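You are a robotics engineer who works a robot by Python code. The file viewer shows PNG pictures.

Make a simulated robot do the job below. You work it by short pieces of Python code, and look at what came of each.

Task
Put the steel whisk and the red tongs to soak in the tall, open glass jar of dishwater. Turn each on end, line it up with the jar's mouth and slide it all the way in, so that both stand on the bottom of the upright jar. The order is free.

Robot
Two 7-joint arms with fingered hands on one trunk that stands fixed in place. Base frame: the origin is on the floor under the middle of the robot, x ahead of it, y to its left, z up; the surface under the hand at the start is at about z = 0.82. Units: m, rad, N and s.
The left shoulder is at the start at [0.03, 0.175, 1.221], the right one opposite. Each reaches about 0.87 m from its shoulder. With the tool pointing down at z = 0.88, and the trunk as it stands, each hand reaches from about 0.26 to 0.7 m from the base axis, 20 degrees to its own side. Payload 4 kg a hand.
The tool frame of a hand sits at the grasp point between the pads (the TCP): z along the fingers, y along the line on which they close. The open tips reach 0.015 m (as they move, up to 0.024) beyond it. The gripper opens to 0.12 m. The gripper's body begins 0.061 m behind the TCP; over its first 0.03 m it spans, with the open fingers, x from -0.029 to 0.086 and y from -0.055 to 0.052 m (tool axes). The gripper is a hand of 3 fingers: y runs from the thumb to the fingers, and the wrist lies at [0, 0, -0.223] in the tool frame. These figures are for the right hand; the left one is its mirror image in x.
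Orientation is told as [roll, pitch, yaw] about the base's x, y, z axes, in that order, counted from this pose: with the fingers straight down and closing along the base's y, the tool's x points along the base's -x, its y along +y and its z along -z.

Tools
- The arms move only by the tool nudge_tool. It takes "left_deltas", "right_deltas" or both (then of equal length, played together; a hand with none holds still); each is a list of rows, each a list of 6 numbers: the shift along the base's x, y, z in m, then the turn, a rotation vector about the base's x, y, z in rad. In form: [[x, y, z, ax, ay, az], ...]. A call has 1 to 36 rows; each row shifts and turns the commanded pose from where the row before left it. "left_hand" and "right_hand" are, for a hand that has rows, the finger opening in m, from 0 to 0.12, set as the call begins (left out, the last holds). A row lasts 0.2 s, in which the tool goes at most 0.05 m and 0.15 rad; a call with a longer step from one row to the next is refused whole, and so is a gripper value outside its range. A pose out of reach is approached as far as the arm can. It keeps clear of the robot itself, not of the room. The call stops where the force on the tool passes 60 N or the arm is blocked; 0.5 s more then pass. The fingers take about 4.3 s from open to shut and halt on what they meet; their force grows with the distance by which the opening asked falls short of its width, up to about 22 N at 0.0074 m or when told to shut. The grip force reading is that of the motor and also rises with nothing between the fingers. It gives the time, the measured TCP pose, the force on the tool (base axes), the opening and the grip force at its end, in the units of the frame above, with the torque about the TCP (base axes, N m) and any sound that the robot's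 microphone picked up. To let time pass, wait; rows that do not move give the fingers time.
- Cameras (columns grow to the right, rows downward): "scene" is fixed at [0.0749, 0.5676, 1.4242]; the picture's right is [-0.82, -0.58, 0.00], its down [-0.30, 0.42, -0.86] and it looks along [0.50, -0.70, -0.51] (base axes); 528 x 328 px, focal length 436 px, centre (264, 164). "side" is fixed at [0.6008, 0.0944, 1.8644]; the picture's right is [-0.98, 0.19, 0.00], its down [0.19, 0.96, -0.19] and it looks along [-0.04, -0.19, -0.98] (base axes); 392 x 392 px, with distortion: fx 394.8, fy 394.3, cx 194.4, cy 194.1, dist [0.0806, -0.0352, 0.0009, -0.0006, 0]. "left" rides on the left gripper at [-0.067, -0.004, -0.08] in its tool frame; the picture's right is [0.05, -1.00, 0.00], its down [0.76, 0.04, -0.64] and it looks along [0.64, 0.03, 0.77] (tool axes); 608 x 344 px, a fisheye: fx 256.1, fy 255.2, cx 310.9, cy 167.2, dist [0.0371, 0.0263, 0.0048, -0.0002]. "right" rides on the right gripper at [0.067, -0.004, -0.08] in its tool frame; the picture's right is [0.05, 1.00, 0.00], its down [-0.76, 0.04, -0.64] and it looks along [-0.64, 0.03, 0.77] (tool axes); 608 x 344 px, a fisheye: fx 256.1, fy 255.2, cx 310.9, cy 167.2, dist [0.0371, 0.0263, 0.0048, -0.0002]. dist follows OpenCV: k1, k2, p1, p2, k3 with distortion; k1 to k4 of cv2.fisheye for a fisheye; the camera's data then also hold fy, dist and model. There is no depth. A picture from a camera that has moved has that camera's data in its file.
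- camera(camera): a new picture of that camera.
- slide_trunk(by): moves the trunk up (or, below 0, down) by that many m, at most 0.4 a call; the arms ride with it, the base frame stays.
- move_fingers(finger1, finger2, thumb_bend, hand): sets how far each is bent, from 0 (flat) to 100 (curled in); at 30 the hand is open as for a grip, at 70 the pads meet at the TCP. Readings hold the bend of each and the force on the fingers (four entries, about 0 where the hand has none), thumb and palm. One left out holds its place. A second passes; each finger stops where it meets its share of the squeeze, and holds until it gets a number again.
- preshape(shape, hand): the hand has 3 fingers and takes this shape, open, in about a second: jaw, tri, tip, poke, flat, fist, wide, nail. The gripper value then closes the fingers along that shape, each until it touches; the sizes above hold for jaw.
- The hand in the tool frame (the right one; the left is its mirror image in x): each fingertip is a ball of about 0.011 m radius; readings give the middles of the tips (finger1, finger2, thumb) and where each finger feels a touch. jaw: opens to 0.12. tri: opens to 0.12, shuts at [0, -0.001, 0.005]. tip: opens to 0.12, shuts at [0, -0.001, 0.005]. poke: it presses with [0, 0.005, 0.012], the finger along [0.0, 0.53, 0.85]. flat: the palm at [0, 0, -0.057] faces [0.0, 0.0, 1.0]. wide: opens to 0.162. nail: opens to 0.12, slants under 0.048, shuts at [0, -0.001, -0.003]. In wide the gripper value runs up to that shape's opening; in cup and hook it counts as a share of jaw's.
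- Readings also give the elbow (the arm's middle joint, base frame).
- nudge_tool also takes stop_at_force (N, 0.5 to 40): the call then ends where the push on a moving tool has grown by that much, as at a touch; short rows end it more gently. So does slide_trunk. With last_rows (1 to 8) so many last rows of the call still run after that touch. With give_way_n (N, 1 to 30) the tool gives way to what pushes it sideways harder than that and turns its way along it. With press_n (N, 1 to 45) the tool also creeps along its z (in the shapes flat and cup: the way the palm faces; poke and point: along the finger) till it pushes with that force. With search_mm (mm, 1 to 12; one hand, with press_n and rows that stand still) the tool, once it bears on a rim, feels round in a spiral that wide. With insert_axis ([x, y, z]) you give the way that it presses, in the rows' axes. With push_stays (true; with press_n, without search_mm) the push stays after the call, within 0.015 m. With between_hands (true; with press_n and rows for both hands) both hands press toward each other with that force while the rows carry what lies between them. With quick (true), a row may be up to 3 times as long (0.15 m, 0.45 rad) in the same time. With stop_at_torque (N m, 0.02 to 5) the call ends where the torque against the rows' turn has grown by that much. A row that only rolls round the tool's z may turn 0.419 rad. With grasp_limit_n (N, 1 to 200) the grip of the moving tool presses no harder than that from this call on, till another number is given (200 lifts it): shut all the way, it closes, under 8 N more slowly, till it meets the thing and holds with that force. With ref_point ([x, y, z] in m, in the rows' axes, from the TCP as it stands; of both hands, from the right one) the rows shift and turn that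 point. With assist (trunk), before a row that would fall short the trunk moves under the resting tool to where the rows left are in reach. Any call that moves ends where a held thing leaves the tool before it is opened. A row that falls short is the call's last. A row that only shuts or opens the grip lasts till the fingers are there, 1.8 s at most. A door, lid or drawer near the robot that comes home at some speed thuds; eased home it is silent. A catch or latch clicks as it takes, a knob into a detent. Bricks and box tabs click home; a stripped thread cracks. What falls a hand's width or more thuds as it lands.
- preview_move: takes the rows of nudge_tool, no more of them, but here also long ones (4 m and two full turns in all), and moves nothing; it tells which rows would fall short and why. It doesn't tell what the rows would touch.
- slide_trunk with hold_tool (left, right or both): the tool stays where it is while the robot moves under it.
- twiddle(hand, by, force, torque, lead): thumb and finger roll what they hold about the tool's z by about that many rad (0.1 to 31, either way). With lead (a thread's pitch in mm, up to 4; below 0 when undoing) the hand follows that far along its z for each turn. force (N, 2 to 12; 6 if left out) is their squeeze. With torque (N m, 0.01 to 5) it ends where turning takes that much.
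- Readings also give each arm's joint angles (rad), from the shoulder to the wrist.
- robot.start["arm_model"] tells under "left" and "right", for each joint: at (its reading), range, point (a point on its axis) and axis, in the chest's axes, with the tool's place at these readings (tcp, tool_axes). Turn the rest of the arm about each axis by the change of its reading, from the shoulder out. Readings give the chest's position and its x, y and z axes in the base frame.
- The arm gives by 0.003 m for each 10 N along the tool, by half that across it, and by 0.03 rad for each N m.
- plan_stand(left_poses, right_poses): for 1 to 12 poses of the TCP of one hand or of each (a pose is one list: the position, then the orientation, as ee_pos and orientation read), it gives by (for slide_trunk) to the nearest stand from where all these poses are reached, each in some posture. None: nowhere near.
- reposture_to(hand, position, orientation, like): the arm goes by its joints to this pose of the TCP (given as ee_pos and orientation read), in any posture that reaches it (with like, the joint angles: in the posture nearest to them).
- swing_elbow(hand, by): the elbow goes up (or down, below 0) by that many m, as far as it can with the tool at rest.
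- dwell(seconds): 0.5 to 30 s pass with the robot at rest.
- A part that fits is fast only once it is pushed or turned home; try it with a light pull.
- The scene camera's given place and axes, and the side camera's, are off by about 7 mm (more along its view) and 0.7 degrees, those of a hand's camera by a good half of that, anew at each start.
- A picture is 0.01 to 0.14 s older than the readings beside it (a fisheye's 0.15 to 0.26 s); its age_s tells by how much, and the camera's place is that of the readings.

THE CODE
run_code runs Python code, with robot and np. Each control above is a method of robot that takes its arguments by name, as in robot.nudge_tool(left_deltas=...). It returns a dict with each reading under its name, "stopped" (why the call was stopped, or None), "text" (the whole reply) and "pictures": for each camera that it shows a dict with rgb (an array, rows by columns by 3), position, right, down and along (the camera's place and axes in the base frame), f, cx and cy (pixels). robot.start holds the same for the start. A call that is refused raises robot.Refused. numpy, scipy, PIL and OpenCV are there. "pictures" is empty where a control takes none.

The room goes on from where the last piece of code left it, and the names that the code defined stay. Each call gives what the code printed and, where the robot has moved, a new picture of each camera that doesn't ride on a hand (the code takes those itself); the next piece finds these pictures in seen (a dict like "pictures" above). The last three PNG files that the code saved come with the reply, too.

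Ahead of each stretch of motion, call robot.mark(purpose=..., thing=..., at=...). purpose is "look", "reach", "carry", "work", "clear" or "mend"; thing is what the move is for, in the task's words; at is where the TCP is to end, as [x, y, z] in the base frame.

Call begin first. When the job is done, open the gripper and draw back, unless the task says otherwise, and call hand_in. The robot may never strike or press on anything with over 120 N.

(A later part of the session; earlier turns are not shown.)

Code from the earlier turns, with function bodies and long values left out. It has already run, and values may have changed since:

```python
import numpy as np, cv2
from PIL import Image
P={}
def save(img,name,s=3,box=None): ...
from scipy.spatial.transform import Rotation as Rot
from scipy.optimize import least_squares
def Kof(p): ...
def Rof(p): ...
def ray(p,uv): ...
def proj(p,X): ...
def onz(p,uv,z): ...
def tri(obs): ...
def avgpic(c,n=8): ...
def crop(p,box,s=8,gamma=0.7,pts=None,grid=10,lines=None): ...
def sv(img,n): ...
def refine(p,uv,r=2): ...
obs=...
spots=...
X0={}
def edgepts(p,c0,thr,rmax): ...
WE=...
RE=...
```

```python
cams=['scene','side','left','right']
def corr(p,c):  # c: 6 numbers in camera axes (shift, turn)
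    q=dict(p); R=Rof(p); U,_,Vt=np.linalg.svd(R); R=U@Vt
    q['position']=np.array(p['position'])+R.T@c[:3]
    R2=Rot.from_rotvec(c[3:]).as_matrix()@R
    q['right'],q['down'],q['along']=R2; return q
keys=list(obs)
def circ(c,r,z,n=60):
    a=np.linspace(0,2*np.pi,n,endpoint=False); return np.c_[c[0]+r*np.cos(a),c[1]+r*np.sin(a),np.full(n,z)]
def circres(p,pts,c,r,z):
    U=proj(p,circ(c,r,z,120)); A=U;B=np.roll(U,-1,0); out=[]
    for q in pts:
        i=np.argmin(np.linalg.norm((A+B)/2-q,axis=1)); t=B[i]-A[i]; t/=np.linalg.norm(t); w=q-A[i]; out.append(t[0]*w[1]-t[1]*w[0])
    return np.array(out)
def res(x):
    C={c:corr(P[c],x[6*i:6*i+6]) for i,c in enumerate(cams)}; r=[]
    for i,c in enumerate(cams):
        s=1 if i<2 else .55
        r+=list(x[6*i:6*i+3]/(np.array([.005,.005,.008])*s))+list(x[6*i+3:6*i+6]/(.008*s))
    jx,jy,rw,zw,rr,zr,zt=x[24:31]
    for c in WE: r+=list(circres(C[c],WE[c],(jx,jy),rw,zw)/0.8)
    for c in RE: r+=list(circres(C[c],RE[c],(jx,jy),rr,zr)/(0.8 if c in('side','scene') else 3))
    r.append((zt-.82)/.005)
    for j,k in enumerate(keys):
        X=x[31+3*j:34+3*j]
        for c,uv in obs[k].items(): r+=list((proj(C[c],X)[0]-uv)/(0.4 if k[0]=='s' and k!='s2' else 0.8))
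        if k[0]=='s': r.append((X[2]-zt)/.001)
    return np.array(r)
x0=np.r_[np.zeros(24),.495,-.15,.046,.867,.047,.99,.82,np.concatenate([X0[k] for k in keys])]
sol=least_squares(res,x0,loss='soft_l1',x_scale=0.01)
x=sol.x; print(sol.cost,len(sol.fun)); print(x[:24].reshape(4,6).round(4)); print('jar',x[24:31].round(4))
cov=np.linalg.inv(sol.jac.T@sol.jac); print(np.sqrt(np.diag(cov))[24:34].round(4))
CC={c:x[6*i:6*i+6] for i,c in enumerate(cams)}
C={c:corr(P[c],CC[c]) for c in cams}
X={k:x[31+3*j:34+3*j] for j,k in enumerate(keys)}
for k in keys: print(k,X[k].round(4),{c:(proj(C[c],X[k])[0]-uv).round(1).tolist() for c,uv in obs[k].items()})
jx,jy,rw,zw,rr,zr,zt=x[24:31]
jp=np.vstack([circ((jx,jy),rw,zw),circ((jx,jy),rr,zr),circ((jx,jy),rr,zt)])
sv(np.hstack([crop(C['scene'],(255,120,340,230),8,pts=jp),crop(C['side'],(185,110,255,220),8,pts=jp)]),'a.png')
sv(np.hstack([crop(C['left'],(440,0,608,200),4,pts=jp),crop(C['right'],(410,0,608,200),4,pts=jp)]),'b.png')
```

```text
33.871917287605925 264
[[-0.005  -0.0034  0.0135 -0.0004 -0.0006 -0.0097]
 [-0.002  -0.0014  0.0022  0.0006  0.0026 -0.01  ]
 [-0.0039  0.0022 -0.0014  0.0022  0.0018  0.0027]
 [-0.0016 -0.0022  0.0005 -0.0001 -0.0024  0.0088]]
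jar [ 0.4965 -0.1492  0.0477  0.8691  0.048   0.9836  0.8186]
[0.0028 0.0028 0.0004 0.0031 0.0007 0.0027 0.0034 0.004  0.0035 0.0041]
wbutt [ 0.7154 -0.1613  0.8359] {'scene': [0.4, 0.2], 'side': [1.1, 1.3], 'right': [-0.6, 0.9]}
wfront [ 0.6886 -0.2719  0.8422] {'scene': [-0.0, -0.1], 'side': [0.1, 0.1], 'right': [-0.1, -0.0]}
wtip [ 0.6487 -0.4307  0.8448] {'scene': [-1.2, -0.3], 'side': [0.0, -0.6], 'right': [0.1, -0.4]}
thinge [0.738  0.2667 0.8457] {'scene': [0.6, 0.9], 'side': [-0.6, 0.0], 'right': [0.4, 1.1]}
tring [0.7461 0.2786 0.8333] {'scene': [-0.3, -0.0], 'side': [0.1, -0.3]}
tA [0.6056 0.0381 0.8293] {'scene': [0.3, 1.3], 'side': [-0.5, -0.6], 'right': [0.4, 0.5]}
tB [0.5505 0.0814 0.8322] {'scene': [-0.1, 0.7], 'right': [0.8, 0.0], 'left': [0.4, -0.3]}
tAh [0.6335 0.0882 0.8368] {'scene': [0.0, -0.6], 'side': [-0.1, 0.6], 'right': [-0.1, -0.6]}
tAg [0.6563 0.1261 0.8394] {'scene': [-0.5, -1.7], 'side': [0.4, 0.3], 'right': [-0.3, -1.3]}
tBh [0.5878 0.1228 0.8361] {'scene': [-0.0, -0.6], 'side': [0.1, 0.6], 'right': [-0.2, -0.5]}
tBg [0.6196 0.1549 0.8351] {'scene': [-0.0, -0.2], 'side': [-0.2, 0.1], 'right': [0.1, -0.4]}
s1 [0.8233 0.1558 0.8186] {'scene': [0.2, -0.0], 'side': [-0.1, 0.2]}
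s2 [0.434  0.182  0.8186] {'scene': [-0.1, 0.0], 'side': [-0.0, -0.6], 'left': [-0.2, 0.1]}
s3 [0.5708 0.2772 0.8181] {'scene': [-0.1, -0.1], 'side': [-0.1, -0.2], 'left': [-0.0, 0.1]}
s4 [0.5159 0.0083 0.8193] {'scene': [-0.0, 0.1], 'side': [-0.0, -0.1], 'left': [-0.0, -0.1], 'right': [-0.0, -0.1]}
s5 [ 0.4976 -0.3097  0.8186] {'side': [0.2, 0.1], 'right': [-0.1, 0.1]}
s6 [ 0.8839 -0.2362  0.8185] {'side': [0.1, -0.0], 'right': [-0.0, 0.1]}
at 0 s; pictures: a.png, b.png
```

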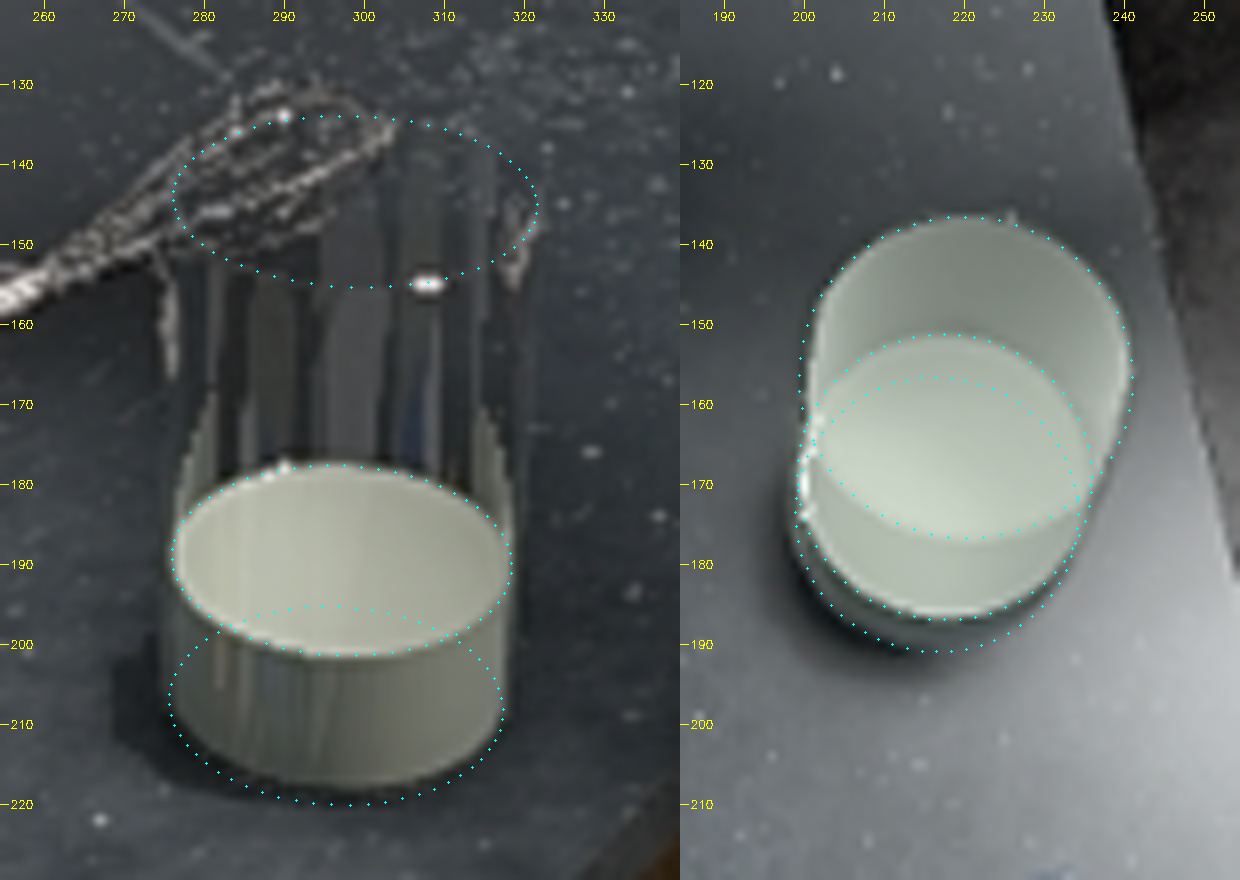

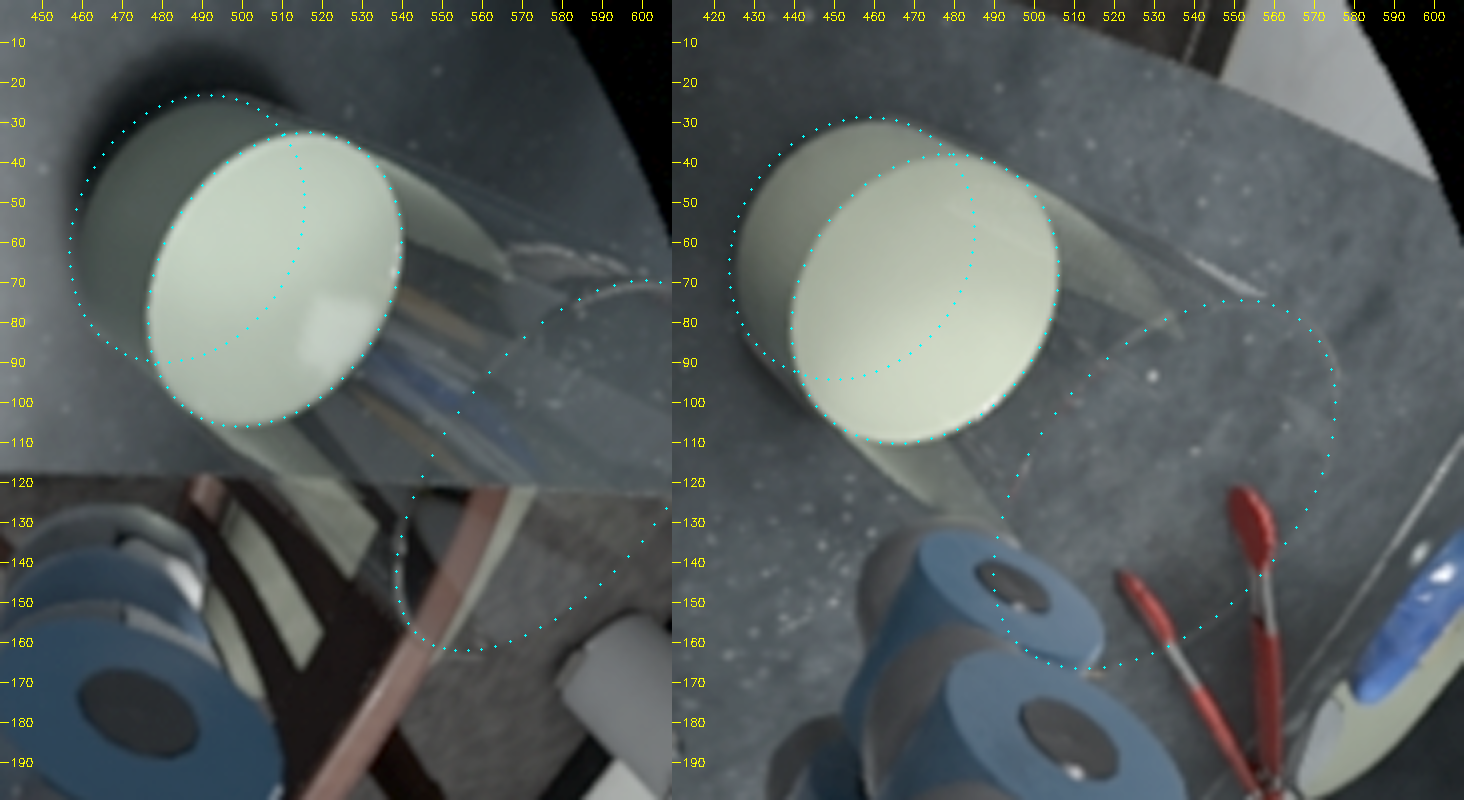

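```python
from scipy.spatial.transform import Slerp
R0=np.diag([-1.,1,-1])
def Rori(o): return Rot.from_euler('xyz',o).as_matrix()@R0
def oriR(R): return Rot.from_matrix(R@R0.T).as_euler('xyz')
def RV(v): return Rot.from_rotvec(v).as_matrix()
def unit(v): v=np.array(v,float); return v/np.linalg.norm(v)
Z=np.array([0,0,1.]); rad=np.radians
st=robot.start
def pose(h,s=None):
    s=s or st; return np.array(s[h+'_ee_pos']),Rori(s[h+'_orientation'])
def rows_of(ps):
    return [list(map(float,np.r_[b[0]-a[0],Rot.from_matrix(b[1]@a[1].T).as_rotvec()])) for a,b in zip(ps[:-1],ps[1:])]
AM=robot.start['arm_model']
def fk(h,q,cz=1.2207):
    m=AM[h]; R=np.eye(3); t=np.zeros(3); pts=[]
    for i in range(7):
        p=np.array(m['point'][i]); pts.append(R@p+t)
        Ri=RV(unit(m['axis'][i])*(q[i]-m['at'][i])); t=t+R@(p-Ri@p); R=R@Ri
    o=np.array([0.0008,-0.0002,cz])
    return R@m['tcp']+t+o,R@np.array(m['tool_axes']).T,np.array(pts)+o
dT=unit(((X['tA']+X['tB'])/2-X['thinge'])*[1,1,0]); print(dT)
dW=unit((X['wtip']-X['wbutt'])*[1,1,0]); print(dW)
def frame(xa,za):
    za=unit(za); xa=unit(xa-za*(xa@za)); return np.c_[xa,np.cross(za,xa),za]
def leaned(xa,roll,pitch):
    R=frame(xa,-Z); return R@RV([roll,0,0])@RV([0,pitch,0])
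gT=X['thinge']+0.052*dT; gT[2]=0.842
RT=leaned(-dT,-rad(9),rad(7)); print(gT,RT.round(3),oriR(RT))
w=gT-0.223*RT[:,2]; print('wrist',w,np.linalg.norm(w[:2]-[.03,.175]))
gW=X['wbutt']+0.065*dW; gW[2]=0.84
RW=leaned(-dW,-rad(12),-rad(2)); print(gW,RW.round(3),oriR(RW))
w=gW-0.223*RW[:,2]; print('wrist',w,np.linalg.norm(w[:2]-[.03,-.175]))
print(robot.plan_stand(left_poses=[list(gT)+list(oriR(RT))])['text'])
print(robot.plan_stand(right_poses=[list(gW)+list(oriR(RW))])['text'])
r=robot.preview_move(left_deltas=rows_of([pose('left'),(gT+[0,0,.2],RT),(gT+[0,0,.15],RT),(gT+[0,0,.1],RT),(gT+[0,0,.05],RT),(gT,RT)])); print(r)
r=robot.preview_move(right_deltas=rows_of([pose('right'),(gW+[0,0,.2],RW),(gW+[0,0,.15],RW),(gW+[0,0,.1],RW),(gW+[0,0,.05],RW),(gW,RW)])); print(r['text'])
# tongs arm height
a=X['tBg']; print(proj(C['scene'],[a+[0,0,.01],a-[0,0,.01]]))
print('cabinet corner rays',[onz(C['side'],(91,42),z).round(3) for z in (1.3,1.4,1.5)])
print('wall',onz(C['side'],(10,58),.82),onz(C['side'],(50,370),.82))
print('chair',[onz(C['side'],(235,62),z).round(3) for z in (.7,.8,.9)],[onz(C['side'],(340,58),z).round(3) for z in (.7,.8,.9)])
```

```text
[-0.61146879 -0.79126855 -0.        ]
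[-0.24044362 -0.97066311  0.        ]
[0.70618072 0.22551799 0.842     ] [[ 0.592  0.782  0.197]
 [ 0.797 -0.604  0.001]
 [ 0.12   0.156 -0.98 ]] [ 0.15823975  0.12066151 -2.20950646]
wrist [0.66216535 0.22518581 1.06061276] 0.6341542787106662
[ 0.69975312 -0.22441653  0.84      ] [[ 0.247  0.949  0.193]
 [ 0.968 -0.235 -0.084]
 [-0.034  0.208 -0.978]] [ 0.20956347 -0.03414349 -1.82087948]
wrist [ 0.65664768 -0.20572104  1.05799404] 0.6274002731031925
by: None
by: None
{'stopped': None, 'text': 'left hand would fall short: row 5 (row 5: the arm is stretched; short by 0.04 m and 0.0 rad; the last pose is in reach with the trunk moved by -0.05 m; with assist the robot looks for a place from which the rows are in reach)\nleft fingertips at the last pose, as now bent (base frame): [[0.753, 0.171, 0.847], [0.771, 0.194, 0.851], [0.65, 0.269, 0.828]]', 'left hand would fall short': 'row 5 (row 5: the arm is stretched; short by 0.04 m and 0.0 rad; the last pose is in reach with the trunk moved by -0.05 m; with assist the robot looks for a place from which the rows are in reach)', 'left fingertips at the last pose, as now bent (base frame)': [[0.753, 0.171, 0.847], [0.771, 0.194, 0.851], [0.65, 0.269, 0.828]], 'pictures': {}}
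right hand would fall short: row 5 (row 5: the arm is stretched; short by 0.011 m and 0.0 rad; the last pose is in reach with the trunk moved by -0.05 m; with assist the robot looks for a place from which the rows are in reach)
right fingertips at the last pose, as now bent (base frame): [[0.77, -0.227, 0.85], [0.762, -0.256, 0.851], [0.631, -0.208, 0.823]]
[[160.292424   252.20011697]
 [161.61776895 259.93854428]]
cabinet corner rays [array([ 0.692, -0.281,  1.3  ]), array([ 0.676, -0.215,  1.4  ]), array([ 0.66 , -0.149,  1.5  ])]
wall [ 0.99808919 -0.59356249  0.82      ] [0.99708207 0.25073713 0.82      ]
chair [array([ 0.351, -0.522,  0.7  ]), array([ 0.373, -0.469,  0.8  ]), array([ 0.394, -0.416,  0.9  ])] [array([ 0.026, -0.465,  0.7  ]), array([ 0.076, -0.417,  0.8  ]), array([ 0.125, -0.369,  0.9  ])]
at 0 s; pictures: scene, side
```

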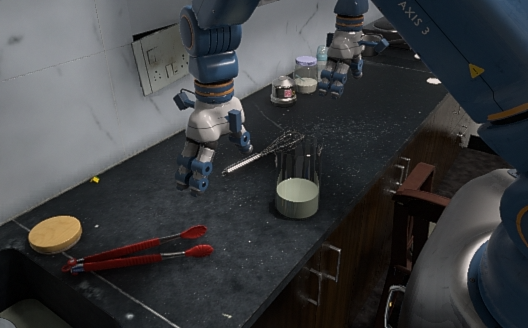

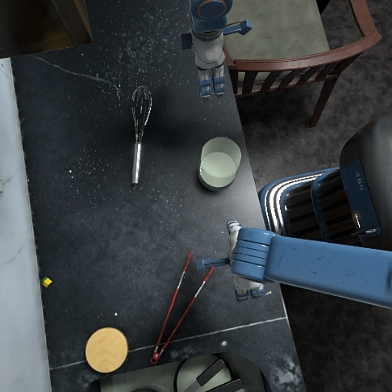

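```python
J=np.array([jx,jy,0.824])
def az(a): return np.array([np.cos(rad(a)),np.sin(rad(a)),0])
def ik(h,q,p,R,cz,it=30):
    lo,hi=np.array(AM[h]['range']).T; q=np.array(q,float)
    for _ in range(it):
        p0,Rr,_p=fk(h,q,cz); e=np.r_[p-p0,.3*Rot.from_matrix(R@Rr.T).as_rotvec()]
        if np.linalg.norm(e)<1e-4: break
        Jm=np.zeros((6,7))
        for i in range(7):
            d=np.zeros(7);d[i]=1e-4;p1,R1,_p=fk(h,q+d,cz); Jm[:,i]=np.r_[p1-p0,.3*Rot.from_matrix(R1@Rr.T).as_rotvec()]/1e-4
        q=np.clip(q+Jm.T@np.linalg.solve(Jm@Jm.T+1e-4*np.eye(6),e),lo,hi)
    return q,np.linalg.norm(e)
def lin(a,b,n):
    s=Slerp([0,1],Rot.from_matrix([a[1],b[1]])); return [(a[0]+(b[0]-a[0])*t,s(t).as_matrix()) for t in np.linspace(0,1,n+1)[1:]]
def sim(h,q,ps,cz,n=10):
    for a,b in zip(ps[:-1],ps[1:]):
        for p,R in lin(a,b,n): q,e=ik(h,q,p,R,cz)
        print('  ',b[0].round(3),q.round(2),round(e,4),'elbow',fk(h,q,cz)[2][3].round(3))
    return q
up=np.array([0,0,.13])
for A in (-20,-45,-70):
    # tongs frame: x to hinge, z = old down
    F0=frame(-dT,-Z); F1=frame(Z,az(A)); R1=F1@F0.T@RT
    L=RV(np.cross(Z,-az(A))*rad(10))
    ps=[pose('left'),(gT+up+[0,0,.06],RT),(gT+up,RT),(gT+up+[0,0,.08],RT),(J+up+[0,0,.16+.21+.02],R1),(J+up+[0,0,.3],R1),(J+up+L@[0,0,.21],L@R1)]
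    print(A,robot.preview_move(left_deltas=rows_of(ps))['text'])
    sim('left',st['left_joint angles'],ps,1.2207)
for A in (30,60):
    F0=frame(-dW,-Z); F1=frame(Z,az(A)); R1=F1@F0.T@RW
    ps=[pose('right'),(gW+up+[0,0,.06],RW),(gW+up,RW),(gW+up+[0,0,.08],RW),(J+up+[0,0,.16+.21+.02],R1),(J+up+[0,0,.3],R1),(J+up+[0,0,.21],R1)]
    print(A,robot.preview_move(right_deltas=rows_of(ps))['text'])
    sim('right',st['right_joint angles'],ps,1.2207)
for dx in (0.01,.02,.04): print(robot.plan_stand(left_poses=[list(gT-[dx,0,0])+list(oriR(RT))])['text'])
sv(np.hstack([crop(C['scene'],(200,0,380,80),5,grid=20),crop(C['side'],(0,0,120,80),5,gamma=.5,grid=20)]),'a.png')
```

```text
-20 every row is in reach
left fingertips at the last pose, as now bent (base frame): [[0.436, -0.203, 1.146], [0.428, -0.199, 1.175], [0.499, -0.075, 1.164]]
   [0.706 0.226 1.032] [ 0.16  1.24  0.36  0.57 -0.73  1.19 -0.53] 0.0 elbow [0.354 0.236 1.278]
   [0.706 0.226 0.972] [ 0.18  1.33  0.35  0.57 -0.75  1.1  -0.53] 0.0 elbow [0.358 0.236 1.247]
   [0.706 0.226 1.052] [ 0.14  1.23  0.37  0.54 -0.73  1.23 -0.54] 0.0 elbow [0.353 0.234 1.286]
   [ 0.496 -0.149  1.344] [-0.6   0.51  0.14  2.18 -2.86  1.08  1.1 ] 0.0175 elbow [0.187 0.163 1.517]
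   [ 0.496 -0.149  1.254] [-1.05  0.79 -0.46  2.23 -2.86  1.28  1.55] 0.0374 elbow [0.172 0.043 1.494]
   [ 0.462 -0.137  1.161] [-1.2   1.3  -0.62  2.24 -2.71  1.73  1.92] 0.0 elbow [ 0.168 -0.085  1.381]
-45 every row is in reach
left fingertips at the last pose, as now bent (base frame): [[0.419, -0.172, 1.146], [0.413, -0.166, 1.175], [0.53, -0.083, 1.164]]
   [0.706 0.226 1.032] [ 0.16  1.24  0.36  0.57 -0.73  1.19 -0.53] 0.0 elbow [0.354 0.236 1.278]
   [0.706 0.226 0.972] [ 0.18  1.33  0.35  0.57 -0.75  1.1  -0.53] 0.0 elbow [0.358 0.236 1.247]
   [0.706 0.226 1.052] [ 0.14  1.23  0.37  0.54 -0.73  1.23 -0.54] 0.0 elbow [0.353 0.234 1.286]
   [ 0.496 -0.149  1.344] [ 0.54  1.34  1.55  2.11 -2.86  0.61 -0.2 ] 0.0003 elbow [0.327 0.328 1.244]
   [ 0.496 -0.149  1.254] [ 0.64  1.81  1.58  2.16 -2.86  0.64 -0.68] 0.0001 elbow [0.311 0.301 1.09 ]
   [ 0.471 -0.123  1.161] [ 0.98  2.06  1.4   2.18 -2.86  0.31 -1.12] 0.0476 elbow [0.222 0.328 0.993]
-70 every row is in reach
left fingertips at the last pose, as now bent (base frame): [[0.416, -0.138, 1.146], [0.414, -0.129, 1.175], [0.555, -0.104, 1.164]]
   [0.706 0.226 1.032] [ 0.16  1.24  0.36  0.57 -0.73  1.19 -0.53] 0.0 elbow [0.354 0.236 1.278]
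   [0.706 0.226 0.972] [ 0.18  1.33  0.35  0.57 -0.75  1.1  -0.53] 0.0 elbow [0.358 0.236 1.247]
   [0.706 0.226 1.052] [ 0.14  1.23  0.37  0.54 -0.73  1.23 -0.54] 0.0 elbow [0.353 0.234 1.286]
   [ 0.496 -0.149  1.344] [-0.22  0.58  0.11  1.83 -1.37 -1.02 -0.92] 0.0001 elbow [0.238 0.216 1.48 ]
   [ 0.496 -0.149  1.254] [-0.16  0.75  0.09  1.88 -1.33 -1.12 -1.15] 0.0001 elbow [0.28  0.207 1.441]
   [ 0.484 -0.115  1.161] [-0.02  1.02  0.08  1.86 -1.37 -1.4  -1.43] 0.0 elbow [0.333 0.217 1.358]
30 every row is in reach
right fingertips at the last pose, as now bent (base frame): [[0.522, -0.215, 1.179], [0.521, -0.215, 1.149], [0.476, -0.08, 1.165]]
   [ 0.7   -0.224  1.03 ] [-0.1   1.22 -0.43  0.68 -0.03  1.06  0.21] 0.0 elbow [ 0.354 -0.187  1.306]
   [ 0.7   -0.224  0.97 ] [-0.07  1.31 -0.42  0.67 -0.02  0.97  0.22] 0.0 elbow [ 0.36  -0.187  1.275]
   [ 0.7   -0.224  1.05 ] [-0.11  1.19 -0.43  0.66 -0.03  1.1   0.21] 0.0001 elbow [ 0.351 -0.187  1.314]
   [ 0.496 -0.149  1.344] [ 1.32  1.01  1.9   2.44  0.59 -0.84 -0.15] 0.0 elbow [ 0.131 -0.482  1.308]
   [ 0.496 -0.149  1.254] [ 1.32  1.23  1.66  2.53  0.26 -0.9  -0.16] 0.0 elbow [ 0.143 -0.49   1.226]
   [ 0.496 -0.149  1.164] [ 1.37  1.47  1.4   2.53 -0.06 -0.86 -0.21] 0.0 elbow [ 0.13  -0.484  1.138]
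60 every row is in reach
right fingertips at the last pose, as now bent (base frame): [[0.551, -0.192, 1.179], [0.55, -0.193, 1.149], [0.444, -0.099, 1.165]]
   [ 0.7   -0.224  1.03 ] [-0.1   1.22 -0.43  0.68 -0.03  1.06  0.21] 0.0 elbow [ 0.354 -0.187  1.306]
   [ 0.7   -0.224  0.97 ] [-0.07  1.31 -0.42  0.67 -0.02  0.97  0.22] 0.0 elbow [ 0.36  -0.187  1.275]
   [ 0.7   -0.224  1.05 ] [-0.11  1.19 -0.43  0.66 -0.03  1.1   0.21] 0.0001 elbow [ 0.351 -0.187  1.314]
   [ 0.496 -0.149  1.344] [ 0.61  0.09  0.36  2.14  1.62  0.96 -0.84] 0.0 elbow [ 0.089 -0.312  1.521]
   [ 0.496 -0.149  1.254] [ 0.64  0.29  0.32  2.22  1.7   1.   -1.16] 0.0 elbow [ 0.139 -0.344  1.489]
   [ 0.496 -0.149  1.164] [ 0.67  0.54  0.27  2.22  1.72  1.05 -1.43] 0.0 elbow [ 0.193 -0.377  1.433]
by: None
by: None
by: -0.1
at 0 s; pictures: scene, side, a.png
```

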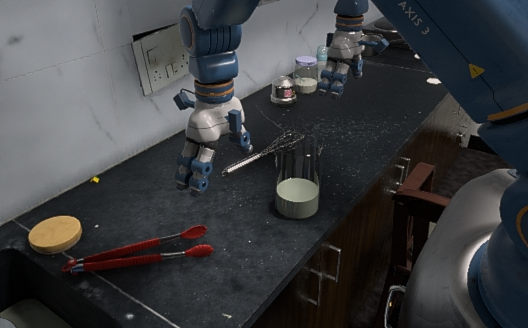

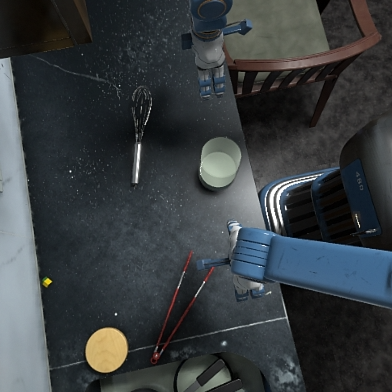

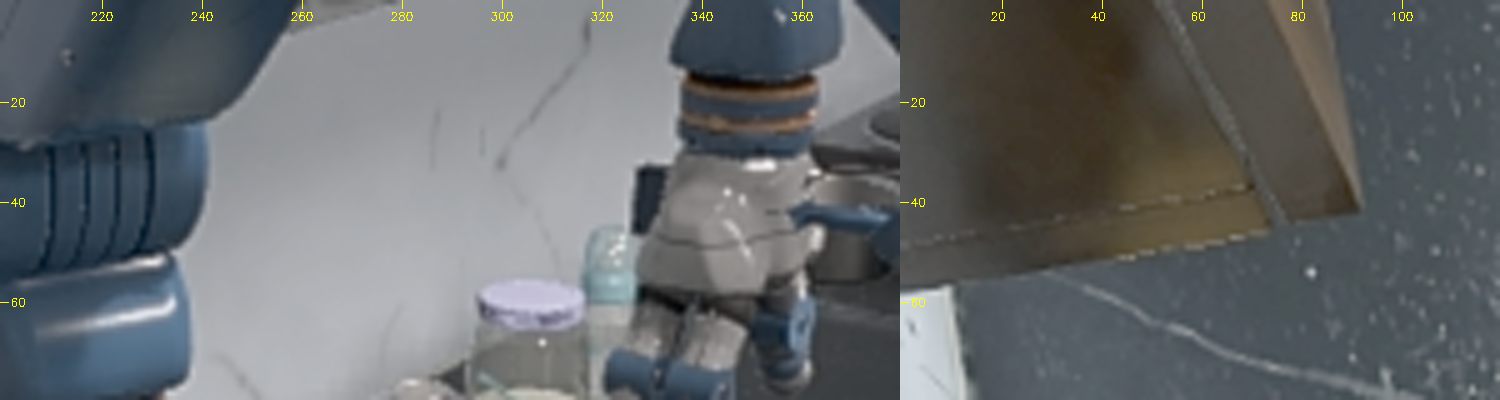

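```python
o,d=ray(C['scene'],(257,6)); print('cabinet at wall',o+d*(0.997-o[0])/d[0])
def timed(ps,vs=0.04,vr=0.13,ease=3,e_in=True,e_out=True):
    # ps: dense pose list -> poses at row times, eased
    c=np.r_[0,np.cumsum([max(np.linalg.norm(b[0]-a[0])/vs,Rot.from_matrix(b[1]@a[1].T).magnitude()/vr,1e-9) for a,b in zip(ps[:-1],ps[1:])])]
    n=1
    while True:
        i=np.arange(n); w=np.ones(n)
        if e_in: w=np.minimum(w,(i+1)/(ease+1))
        if e_out: w=np.minimum(w,(n-i)/(ease+1))
        if w.sum()>=c[-1]: break
        n+=1
    t=np.clip(np.r_[0,np.cumsum(w)]/w.sum()*c[-1],0,c[-1])
    S=Slerp(c,Rot.from_matrix([p[1] for p in ps])); PP=np.array([p[0] for p in ps])
    return [(np.array([np.interp(u,c,PP[:,k]) for k in range(3)]),S(u).as_matrix()) for u in t]
def bez(pts,t):
    pts=[np.array(p,float) for p in pts]
    while len(pts)>1: pts=[a+(b-a)*t for a,b in zip(pts[:-1],pts[1:])]
    return pts[0]
def curve(pts,Ra,Rb,t0=0,t1=1,n=100):
    S=Slerp([0,1],Rot.from_matrix([Ra,Rb])); out=[]
    for t in np.linspace(0,1,n+1):
        u=np.clip((t-t0)/(t1-t0),0,1)
        if t0>0 or t1<1: u=u*u*(3-2*u)
        out.append((bez(pts,t),S(u).as_matrix()))
    return out
def probe(h,ps):
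    for sg in (1,-1):
        ext=[(ps[-1][0],ps[-1][1]@RV([0,0,sg*.5*k])) for k in range(1,9)]
        r=robot.preview_move(**{h+'_deltas':rows_of(ps+ext)}); print('   n',len(ps)-1,sg,r['text'].split('\n')[0][:200])
RT=leaned(-dT,-rad(9.5),rad(6.3))
for A in (-35,-50,-65):
    F0=frame(-dT,-Z); F1=frame(Z,az(A)); R1=F1@F0.T@RT
    L=RV(np.cross(Z,-az(A))*rad(10)); top=J+up+[0,0,.16+.21+.025]
    cv=curve([gT+up,gT+up+[0,0,.2],top+[0.05,.2,0.0],top],RT,R1,0.04,1,12)
    ps=[pose('left'),(gT+up+[0,0,.06],RT)]+cv+[(J+up+L@[0,0,.21],L@R1)]
    print(A); probe('left',ps)
    sim('left',st['left_joint angles'],ps,1.2207,5)
```

```text
cabinet at wall [ 0.997      -0.69671243  1.12434336]
-35
   n 15 1 left hand would fall short: row 20, 21, 22, 23 (row 20: the arm would meet the other arm; short by 0.0 m and 0.297 rad; another posture of the arm reaches the last pose; with assist the robot looks fo
   n 15 -1 every row is in reach
   [0.706 0.226 1.032] [ 0.17  1.25  0.39  0.56 -0.74  1.2  -0.54] 0.0 elbow [0.354 0.238 1.277]
   [0.706 0.226 0.972] [ 0.19  1.34  0.38  0.56 -0.75  1.11 -0.53] 0.0 elbow [0.358 0.238 1.245]
   [0.703 0.222 1.021] [ 0.18  1.22  0.38  0.66 -0.75  1.13 -0.5 ] 0.0001 elbow [0.351 0.246 1.283]
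   [0.694 0.212 1.069] [ 0.19  1.05  0.39  0.9  -0.77  1.04 -0.45] 0.0 elbow [0.332 0.263 1.336]
   [0.68  0.195 1.115] [ 0.2   0.86  0.4   1.18 -0.82  0.87 -0.4 ] 0.0 elbow [0.302 0.278 1.388]
   [0.663 0.173 1.159] [ 0.19  0.68  0.4   1.44 -0.91  0.66 -0.34] 0.0 elbow [0.264 0.286 1.433]
   [0.642 0.145 1.199] [ 0.14  0.52  0.34  1.68 -1.09  0.41 -0.22] 0.0 elbow [0.225 0.283 1.471]
   [0.62  0.113 1.236] [-0.04  0.39  0.13  1.88 -1.78  0.16  0.4 ] 0.0 elbow [0.188 0.265 1.502]
   [0.597 0.077 1.268] [ 0.34  0.37  0.63  2.03 -2.6   0.32  0.97] 0.0 elbow [0.176 0.305 1.492]
   [0.573 0.037 1.296] [ 0.62  0.47  1.02  2.13 -2.86  0.48  0.94] 0.0001 elbow [0.184 0.341 1.468]
   [ 0.55  -0.006  1.318] [ 0.76  0.74  1.34  2.19 -2.86  0.63  0.55] 0.0001 elbow [0.222 0.382 1.401]
   [ 0.529 -0.052  1.335] [ 0.72  1.01  1.48  2.2  -2.86  0.72  0.19] 0.0003 elbow [0.268 0.384 1.33 ]
   [ 0.511 -0.1    1.345] [ 0.61  1.23  1.55  2.19 -2.86  0.8  -0.08] 0.0008 elbow [0.308 0.353 1.274]
   [ 0.496 -0.149  1.349] [ 0.46  1.41  1.6   2.16 -2.86  0.92 -0.27] 0.003 elbow [0.34  0.301 1.232]
   [ 0.467 -0.128  1.161] [ 1.    2.06  1.4   2.27 -2.86  0.55 -1.13] 0.0881 elbow [0.217 0.332 0.992]
-50
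   n 15 1 left hand would fall short: row 20, 21, 22, 23 (row 20: joint 6, 7 at its end (1 is at the shoulder); short by 0.003 m and 0.471 rad; another posture of the arm reaches the last pose; with assist the 
   n 15 -1 every row is in reach
   [0.706 0.226 1.032] [ 0.17  1.25  0.39  0.56 -0.74  1.2  -0.54] 0.0 elbow [0.354 0.238 1.277]
   [0.706 0.226 0.972] [ 0.19  1.34  0.38  0.56 -0.75  1.11 -0.53] 0.0 elbow [0.358 0.238 1.245]
   [0.703 0.222 1.021] [ 0.18  1.22  0.38  0.66 -0.75  1.13 -0.5 ] 0.0001 elbow [0.351 0.246 1.283]
   [0.694 0.212 1.069] [ 0.2   1.04  0.4   0.91 -0.76  1.03 -0.46] 0.0 elbow [0.331 0.265 1.336]
   [0.68  0.195 1.115] [ 0.22  0.86  0.42  1.18 -0.8   0.86 -0.44] 0.0 elbow [0.3   0.284 1.386]
   [0.663 0.173 1.159] [ 0.26  0.69  0.46  1.44 -0.86  0.64 -0.44] 0.0 elbow [0.262 0.298 1.429]
   [0.642 0.145 1.199] [ 0.28  0.53  0.47  1.67 -0.96  0.37 -0.44] 0.0 elbow [0.224 0.304 1.461]
   [0.62  0.113 1.236] [ 0.17  0.4   0.32  1.86 -1.14  0.04 -0.34] 0.0 elbow [0.19  0.291 1.491]
   [0.597 0.077 1.268] [-0.16  0.32 -0.08  1.99 -0.97 -0.32 -0.6 ] 0.0 elbow [0.168 0.261 1.514]
   [0.573 0.037 1.296] [-0.2   0.31 -0.1   2.06 -0.93 -0.56 -0.82] 0.0 elbow [0.163 0.258 1.517]
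   [ 0.55  -0.006  1.318] [-0.22  0.32 -0.08  2.1  -0.95 -0.74 -0.97] 0.0 elbow [0.167 0.252 1.516]
   [ 0.529 -0.052  1.335] [-0.26  0.36 -0.05  2.09 -0.95 -0.85 -1.1 ] 0.0 elbow [0.177 0.241 1.514]
   [ 0.511 -0.1    1.345] [-0.32  0.41 -0.01  2.08 -0.91 -0.9  -1.21] 0.0 elbow [0.188 0.225 1.512]
   [ 0.496 -0.149  1.349] [-0.41  0.47  0.02  2.06 -0.79 -0.89 -1.32] 0.0 elbow [0.196 0.203 1.51 ]
   [ 0.473 -0.121  1.161] [-0.23  0.99 -0.05  2.13 -0.86 -1.57 -1.73] 0.0 elbow [0.32  0.164 1.388]
-65
   n 15 1 left hand would fall short: row 16, 17, 18, 19, 20, 21, 22, 23 (row 16: joint 2, 7 at its end (1 is at the shoulder); short by 0.002 m and 0.192 rad; another posture of the arm reaches the last pose; 
   n 15 -1 every row is in reach
   [0.706 0.226 1.032] [ 0.17  1.25  0.39  0.56 -0.74  1.2  -0.54] 0.0 elbow [0.354 0.238 1.277]
   [0.706 0.226 0.972] [ 0.19  1.34  0.38  0.56 -0.75  1.11 -0.53] 0.0 elbow [0.358 0.238 1.245]
   [0.703 0.222 1.021] [ 0.18  1.22  0.38  0.66 -0.75  1.13 -0.51] 0.0001 elbow [0.351 0.246 1.283]
   [0.694 0.212 1.069] [ 0.21  1.04  0.41  0.91 -0.76  1.03 -0.48] 0.0 elbow [0.331 0.268 1.335]
   [0.68  0.195 1.115] [ 0.25  0.86  0.45  1.18 -0.78  0.85 -0.49] 0.0 elbow [0.299 0.29  1.384]
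   [0.663 0.173 1.159] [ 0.33  0.7   0.53  1.44 -0.8   0.63 -0.55] 0.0 elbow [0.261 0.311 1.422]
   [0.642 0.145 1.199] [ 0.44  0.58  0.64  1.65 -0.82  0.38 -0.67] 0.0 elbow [0.225 0.329 1.445]
   [0.62  0.113 1.236] [ 0.63  0.54  0.86  1.81 -0.83  0.16 -0.87] 0.0 elbow [0.201 0.354 1.447]
   [0.597 0.077 1.268] [ 0.83  0.63  1.13  1.91 -0.92  0.04 -1.06] 0.0 elbow [0.195 0.388 1.419]
   [0.573 0.037 1.296] [ 0.92  0.83  1.36  1.95 -1.07  0.03 -1.24] 0.0 elbow [0.21  0.418 1.365]
   [ 0.55  -0.006  1.318] [ 0.9   1.1   1.53  1.95 -1.19  0.14 -1.44] 0.0 elbow [0.243 0.424 1.289]
   [ 0.529 -0.052  1.335] [ 0.8   1.31  1.64  1.93 -1.22  0.25 -1.67] 0.0 elbow [0.279 0.399 1.233]
   [ 0.511 -0.1    1.345] [ 0.69  1.39  1.66  1.9  -1.24  0.26 -1.78] 0.0 elbow [0.305 0.366 1.217]
   [ 0.496 -0.149  1.349] [ 0.58  1.31  1.54  1.89 -1.31  0.12 -1.68] 0.0 elbow [0.32  0.34  1.251]
   [ 0.481 -0.116  1.161] [ 0.91  2.06  1.49  1.94 -0.99  0.34 -2.75] 0.0017 elbow [0.238 0.317 1.   ]
at 0 s; pictures: scene, side
```

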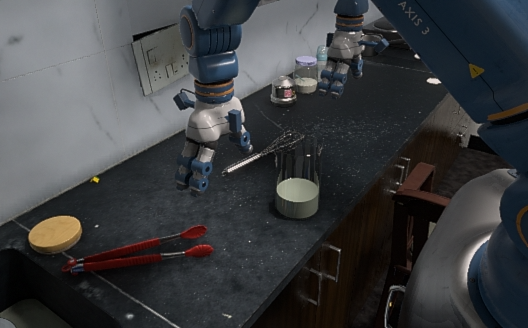

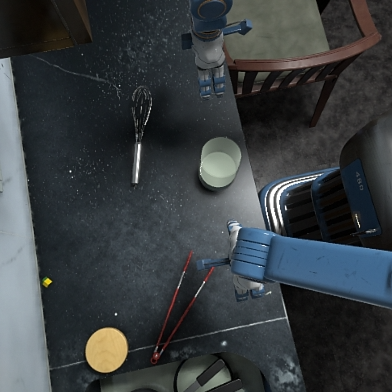

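```python
def show(h,s=None):
    s=s or st
    print('t',s['time'],'stopped',s['stopped'],'chest',s['chest position'])
    for k in ['ee_pos','orientation','ft_force','moment','finger_gap','finger_force','bend','finger forces','fingertips','joint angles','elbow']: print('  ',h,k,s.get(h+'_'+k))
    ex=[l for l in s['text'].split('\n') if not l.startswith(('left_','right_','time','chest','trunk'))]
    ex+=[k+': '+str(s[k]) for k in s if k.startswith(h) and k not in robot.start]
    print('  ',ex)
def go(h,ps,grip=None,**kw):
    global st
    a={h+'_deltas':rows_of(ps)}
    if grip is not None: a[h+'_hand']=grip
    st=robot.nudge_tool(**a,**kw); show(h); return st
def cam(c,n=4): return corr(avgpic(c,n),CC[c])
gW=X['wbutt']+0.06*dW; gW[2]=0.84
robot.mark(purpose='reach',thing='steel whisk',at=list(map(float,gW)))
p0,Ra=pose('right')
ps=timed(curve([p0,[0.62,-0.28,1.064],gW+[0,0,.19]],Ra,RW)); print(len(ps))
go('right',ps,0.05)
H1=avgpic('right',4)
if st['stopped'] is None:
    st=robot.slide_trunk(by=-0.13); show('right')
H2=avgpic('right',4)
wp=np.array([X['wbutt'],X['wfront'],X['wtip'],gW])
sv(np.vstack([crop(corr(H,CC['right']),(0,0,608,344),2,pts=wp,grid=50) for H in (H1,H2)]),'a.png')
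```

```text
19
t 4.2 stopped None chest [0.0011, -0.0004, 1.2207]
   right ee_pos [0.7007, -0.2199, 1.0299]
   right orientation [0.204, -0.038, -1.826]
   right ft_force [-0.2, -0.6, 0.6]
   right moment [0.02, 0.01, 0.02]
   right finger_gap 0.0514
   right finger_force 0.0
   right bend [54.0, 54.0, 53.0]
   right finger forces [0.0, 0.0, 0.1, 0.0, 0.0, 0.0]
   right fingertips [[0.0158, 0.0359, 0.0042], [-0.0146, 0.0347, 0.0036], [0.0009, -0.0366, 0.0028]]
   right joint angles [-0.101, 1.225, -0.407, 0.656, -0.054, 1.08, 0.234]
   right elbow [0.3536, -0.1865, 1.3027]
   ["right joints allow a turn about the tool's z of: [2.967, -3.491]", "right joints allow a turn about the tool's z of: [2.967, -3.491]"]
t 6.4 stopped None chest [0.0004, -0.0002, 1.0917]
   right ee_pos [0.7006, -0.2196, 0.9014]
   right orientation [0.205, -0.037, -1.823]
   right ft_force [0.3, -0.3, 0.4]
   right moment [0.0, -0.02, -0.02]
   right finger_gap 0.0514
   right finger_force 0.0
   right bend [54.0, 54.0, 53.0]
   right finger forces [0.0, 0.0, 0.1, 0.0, 0.0, 0.1]
   right fingertips [[0.0158, 0.0359, 0.0042], [-0.0146, 0.0347, 0.0036], [0.0009, -0.0366, 0.0028]]
   right joint angles [-0.105, 1.222, -0.414, 0.665, -0.047, 1.075, 0.23]
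   right elbow [0.3528, -0.1867, 1.1785]
   []
at 6 s; pictures: scene, side, a.png
```

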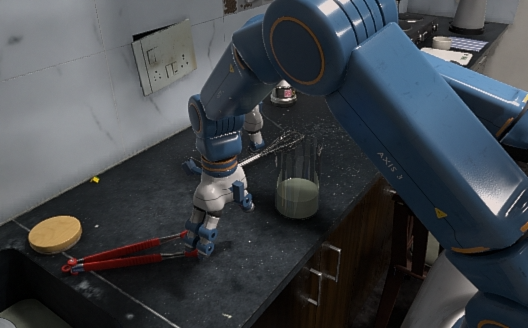

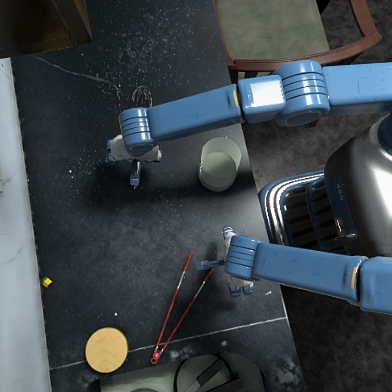

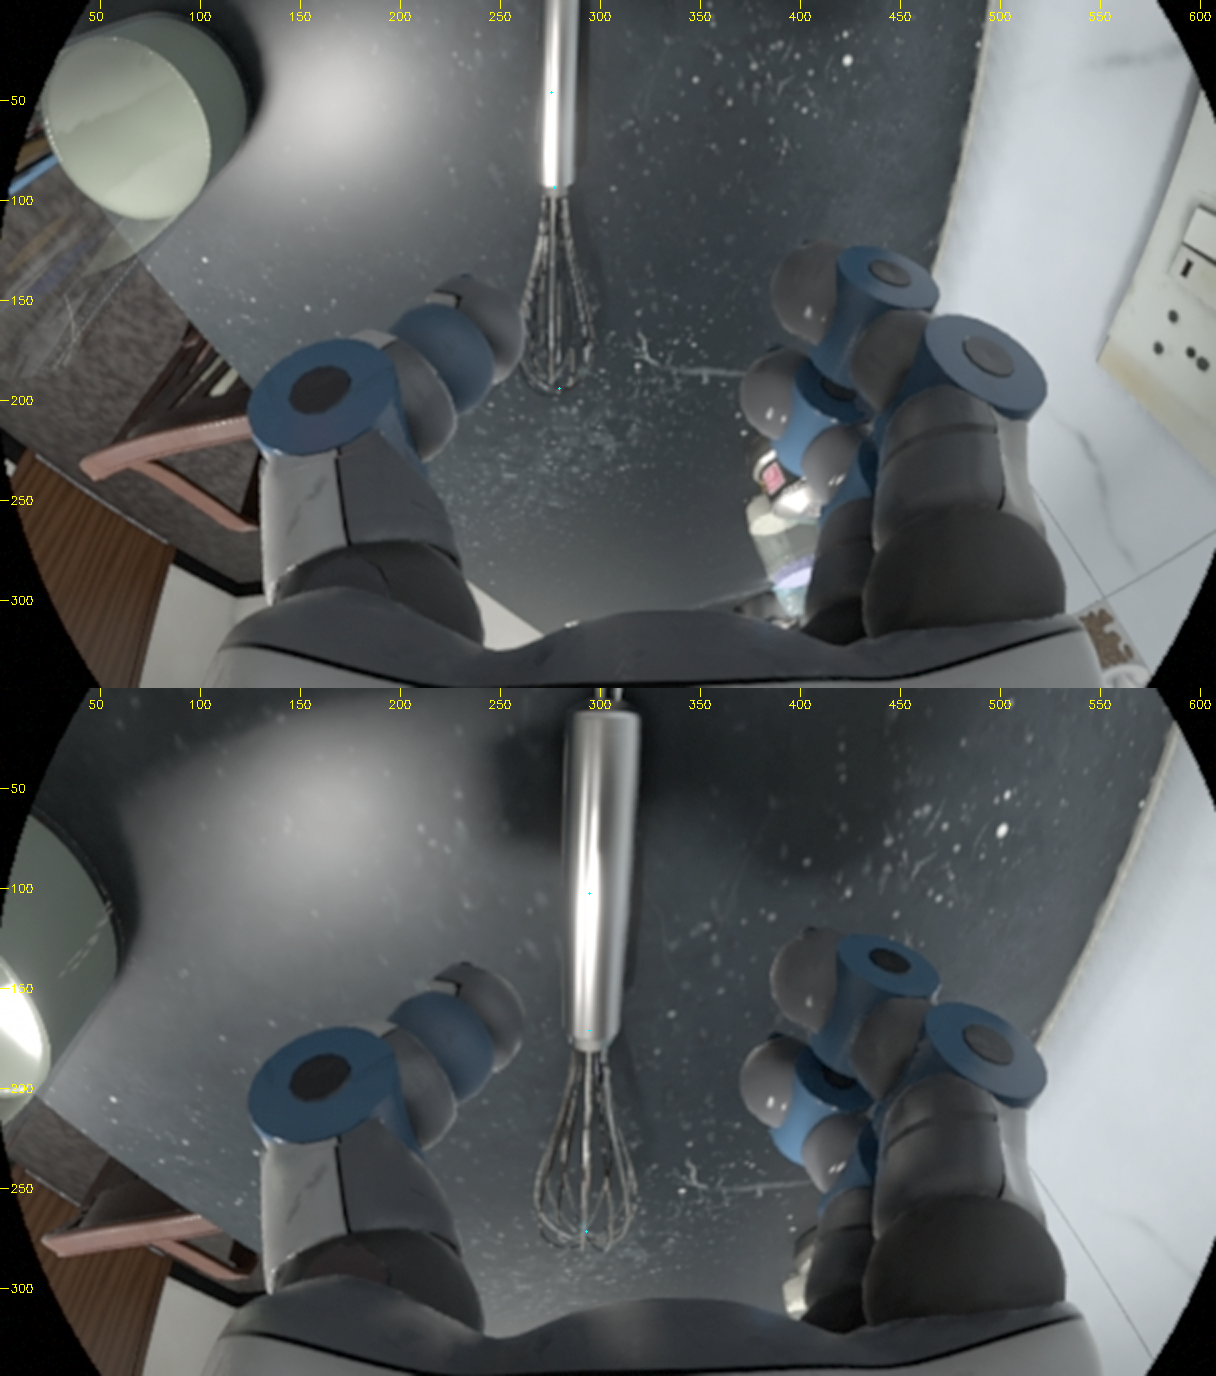

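```python
sv(np.hstack([crop(H2,(260,0,340,200),5,gamma=.8),crop(H1,(245,0,315,200),5,gamma=.8)]),'a.png')
sv(crop(H2,(255,170,335,295),7,gamma=.9),'b.png')
```

```text
at 6 s; pictures: a.png, b.png
```

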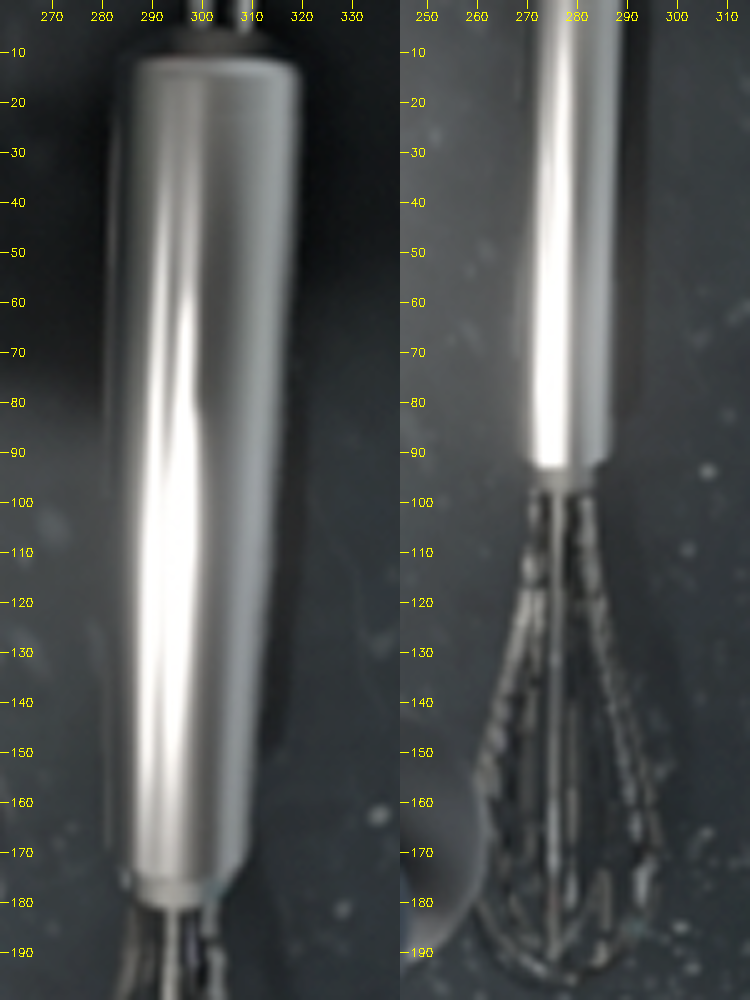

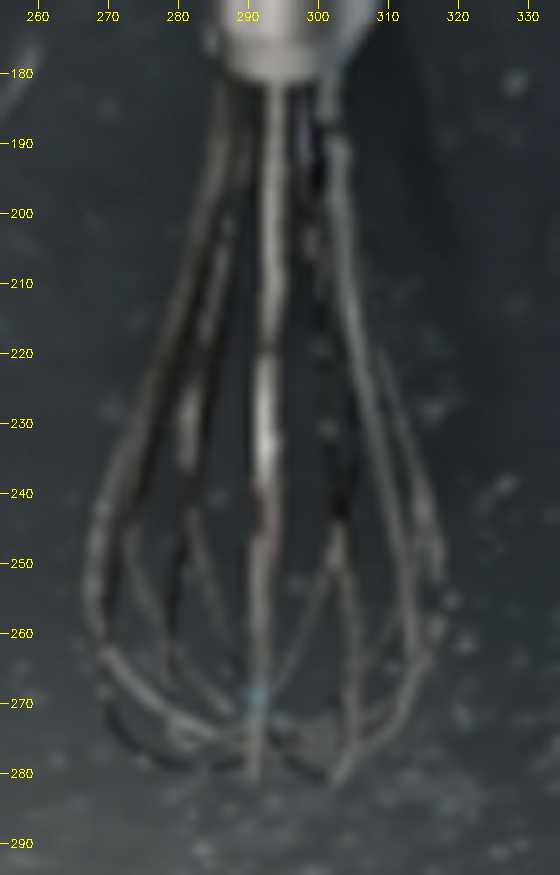

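```python
V={c:(P[c],i) for i,c in enumerate(cams)}; V['H1']=(H1,3); V['H2']=(H2,3)
obs['s6'].update(H1=refine(H1,(423.5,30),3),H2=refine(H2,(501,71),4))
obs['s5'].update(H1=refine(H1,(102,129.5)),H2=refine(H2,(56.5,205.5)))
obs['s7']=dict(H1=refine(H1,(320,170.5)),H2=refine(H2,(341,251)),side=refine(P['side'],(119,85)),right=refine(P['right'],(240.5,170.5)))
obs['wtip'].update(H1=(277,193),H2=(292,274))
WE['H1']=edgepts(H1,(63,65),22,52)
WE['H1']=np.array([q for q in WE['H1'] if abs(circres(corr(H1,CC['right']),[q],(jx,jy),rw,zw)[0])<4])
HE={'H2':[(281.7,25),(280.3,100),(280.8,165),(319.3,25),(314,100),(309,165)],'H1':[(267.5,15),(267,85),(289,15),(286.8,85)],
 'right':[(365,171.7),(405,181),(362,181.3),(403,189.7)],'side':[(134,150),(131.6,178),(140.6,150),(138,178)]}
keys=list(obs)
for k in keys:
    if k not in X: X[k]=tri([(V[c][0],uv) for c,uv in obs[k].items()])[0]
def res(x):
    Cc={c:corr(p,x[6*i:6*i+6]) for c,(p,i) in V.items()}; r=[]
    for i,c in enumerate(cams):
        s=1 if i<2 else .55
        r+=list(x[6*i:6*i+3]/(np.array([.005,.005,.008])*s))+list(x[6*i+3:6*i+6]/(.008*s))
    jx,jy,rw,zw,rr,zr,zt=x[24:31]
    for c in WE: r+=list(circres(Cc[c],WE[c],(jx,jy),rw,zw)/1.0)
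    for c in RE: r+=list(circres(Cc[c],RE[c],(jx,jy),rr,zr)/(0.8 if c in('side','scene') else 3))
    r.append((zt-.82)/.005)
    for j,k in enumerate(keys):
        Xk=x[36+3*j:39+3*j]
        for c,uv in obs[k].items(): r+=list((proj(Cc[c],Xk)[0]-uv)/(0.5 if k[0]=='s' and k!='s2' else 1))
        if k[0]=='s': r.append((Xk[2]-zt)/.001)
    a=np.array([x[31],-.165,x[32]]);b=np.array([x[33],-.27,x[34]]);u=unit(b-a)
    for c in HE:
        for uv in HE[c]:
            o,d=ray(Cc[c],uv); n=unit(np.cross(d,u)); r.append((abs((a-o)@n)-x[35])/np.linalg.norm((a+b)/2-o)*Cc[c]['f']/0.7)
    return np.array(r)
x0=np.r_[x[:31],.7145,.833,.689,.84,.01,np.concatenate([X[k] for k in keys])]
sol=least_squares(res,x0,loss='soft_l1',x_scale=0.01,max_nfev=25); x=sol.x
print(sol.cost,len(sol.fun)); print(x[:24].reshape(4,6).round(4)); print('jar',x[24:31].round(4),'handle',x[31:36].round(4))
print(np.sqrt(np.diag(np.linalg.inv(sol.jac.T@sol.jac)))[24:36].round(4))
CC={c:x[6*i:6*i+6] for i,c in enumerate(cams)}; C={c:corr(P[c],CC[c]) for c in cams}
X={k:x[36+3*j:39+3*j] for j,k in enumerate(keys)}
for k in keys: print(k,X[k].round(4))
jx,jy,rw,zw,rr,zr,zt=x[24:31]
h2=corr(H2,CC['right']); print('balloon',onz(h2,(266.5,255),.845),onz(h2,(318.5,255),.845))
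p,R=pose('right'); tips=np.array(st['right_fingertips'])@R.T+p; print(tips-p)
def ballring(c,Xc,r):
    v=unit(Xc-c['position']); a=unit(np.cross(v,Z)); b=np.cross(v,a); return [Xc+r*(a*np.cos(t)+b*np.sin(t)) for t in np.linspace(0,6.28,30)]
sv(crop(h2,(190,100,480,250),4,pts=np.vstack([ballring(h2,t,.011) for t in tips]),grid=20),'a.png')
```

```text
299.9856979309168 328
[[-0.0032 -0.0043  0.0234 -0.0016 -0.0012 -0.0118]
 [-0.0024 -0.0036  0.009  -0.0009  0.0022 -0.0118]
 [ 0.0001  0.0018 -0.0009  0.0022  0.0008  0.0022]
 [-0.0022 -0.0019  0.0006 -0.      0.0006  0.0101]]
jar [ 0.4967 -0.1522  0.0474  0.8702  0.0477  0.984   0.8216] handle [0.7165 0.8336 0.6882 0.8425 0.0099]
[0.0012 0.0011 0.0003 0.0027 0.0006 0.0027 0.0028 0.0013 0.0048 0.001
 0.0045 0.0003]
wbutt [ 0.7137 -0.1646  0.8378]
wfront [ 0.687  -0.2741  0.8442]
wtip [ 0.6458 -0.4305  0.8474]
thinge [0.7368 0.2599 0.8472]
tring [0.7446 0.2718 0.8355]
tA [0.605  0.0334 0.8309]
tB [0.5504 0.0769 0.8335]
tAh [0.6328 0.0831 0.8383]
tAg [0.6555 0.1209 0.8404]
tBh [0.5875 0.1174 0.8374]
tBg [0.6191 0.1492 0.8366]
s1 [0.8208 0.15   0.8214]
s2 [0.435  0.1767 0.8214]
s3 [0.5706 0.2707 0.8209]
s4 [0.516  0.0043 0.8212]
s5 [ 0.4813 -0.2388  0.8411]
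s6 [ 0.8798 -0.2397  0.8222]
s7 [ 0.7109 -0.4566  0.8214]
balloon [ 0.63273065 -0.37517437  0.845     ] [ 0.68348977 -0.40404142  0.845     ]
[[ 0.03883382  0.00641998  0.00260935]
 [ 0.03000022 -0.02266222  0.00407682]
 [-0.03401772  0.00930548 -0.01021825]]
at 6 s; pictures: a.png
```

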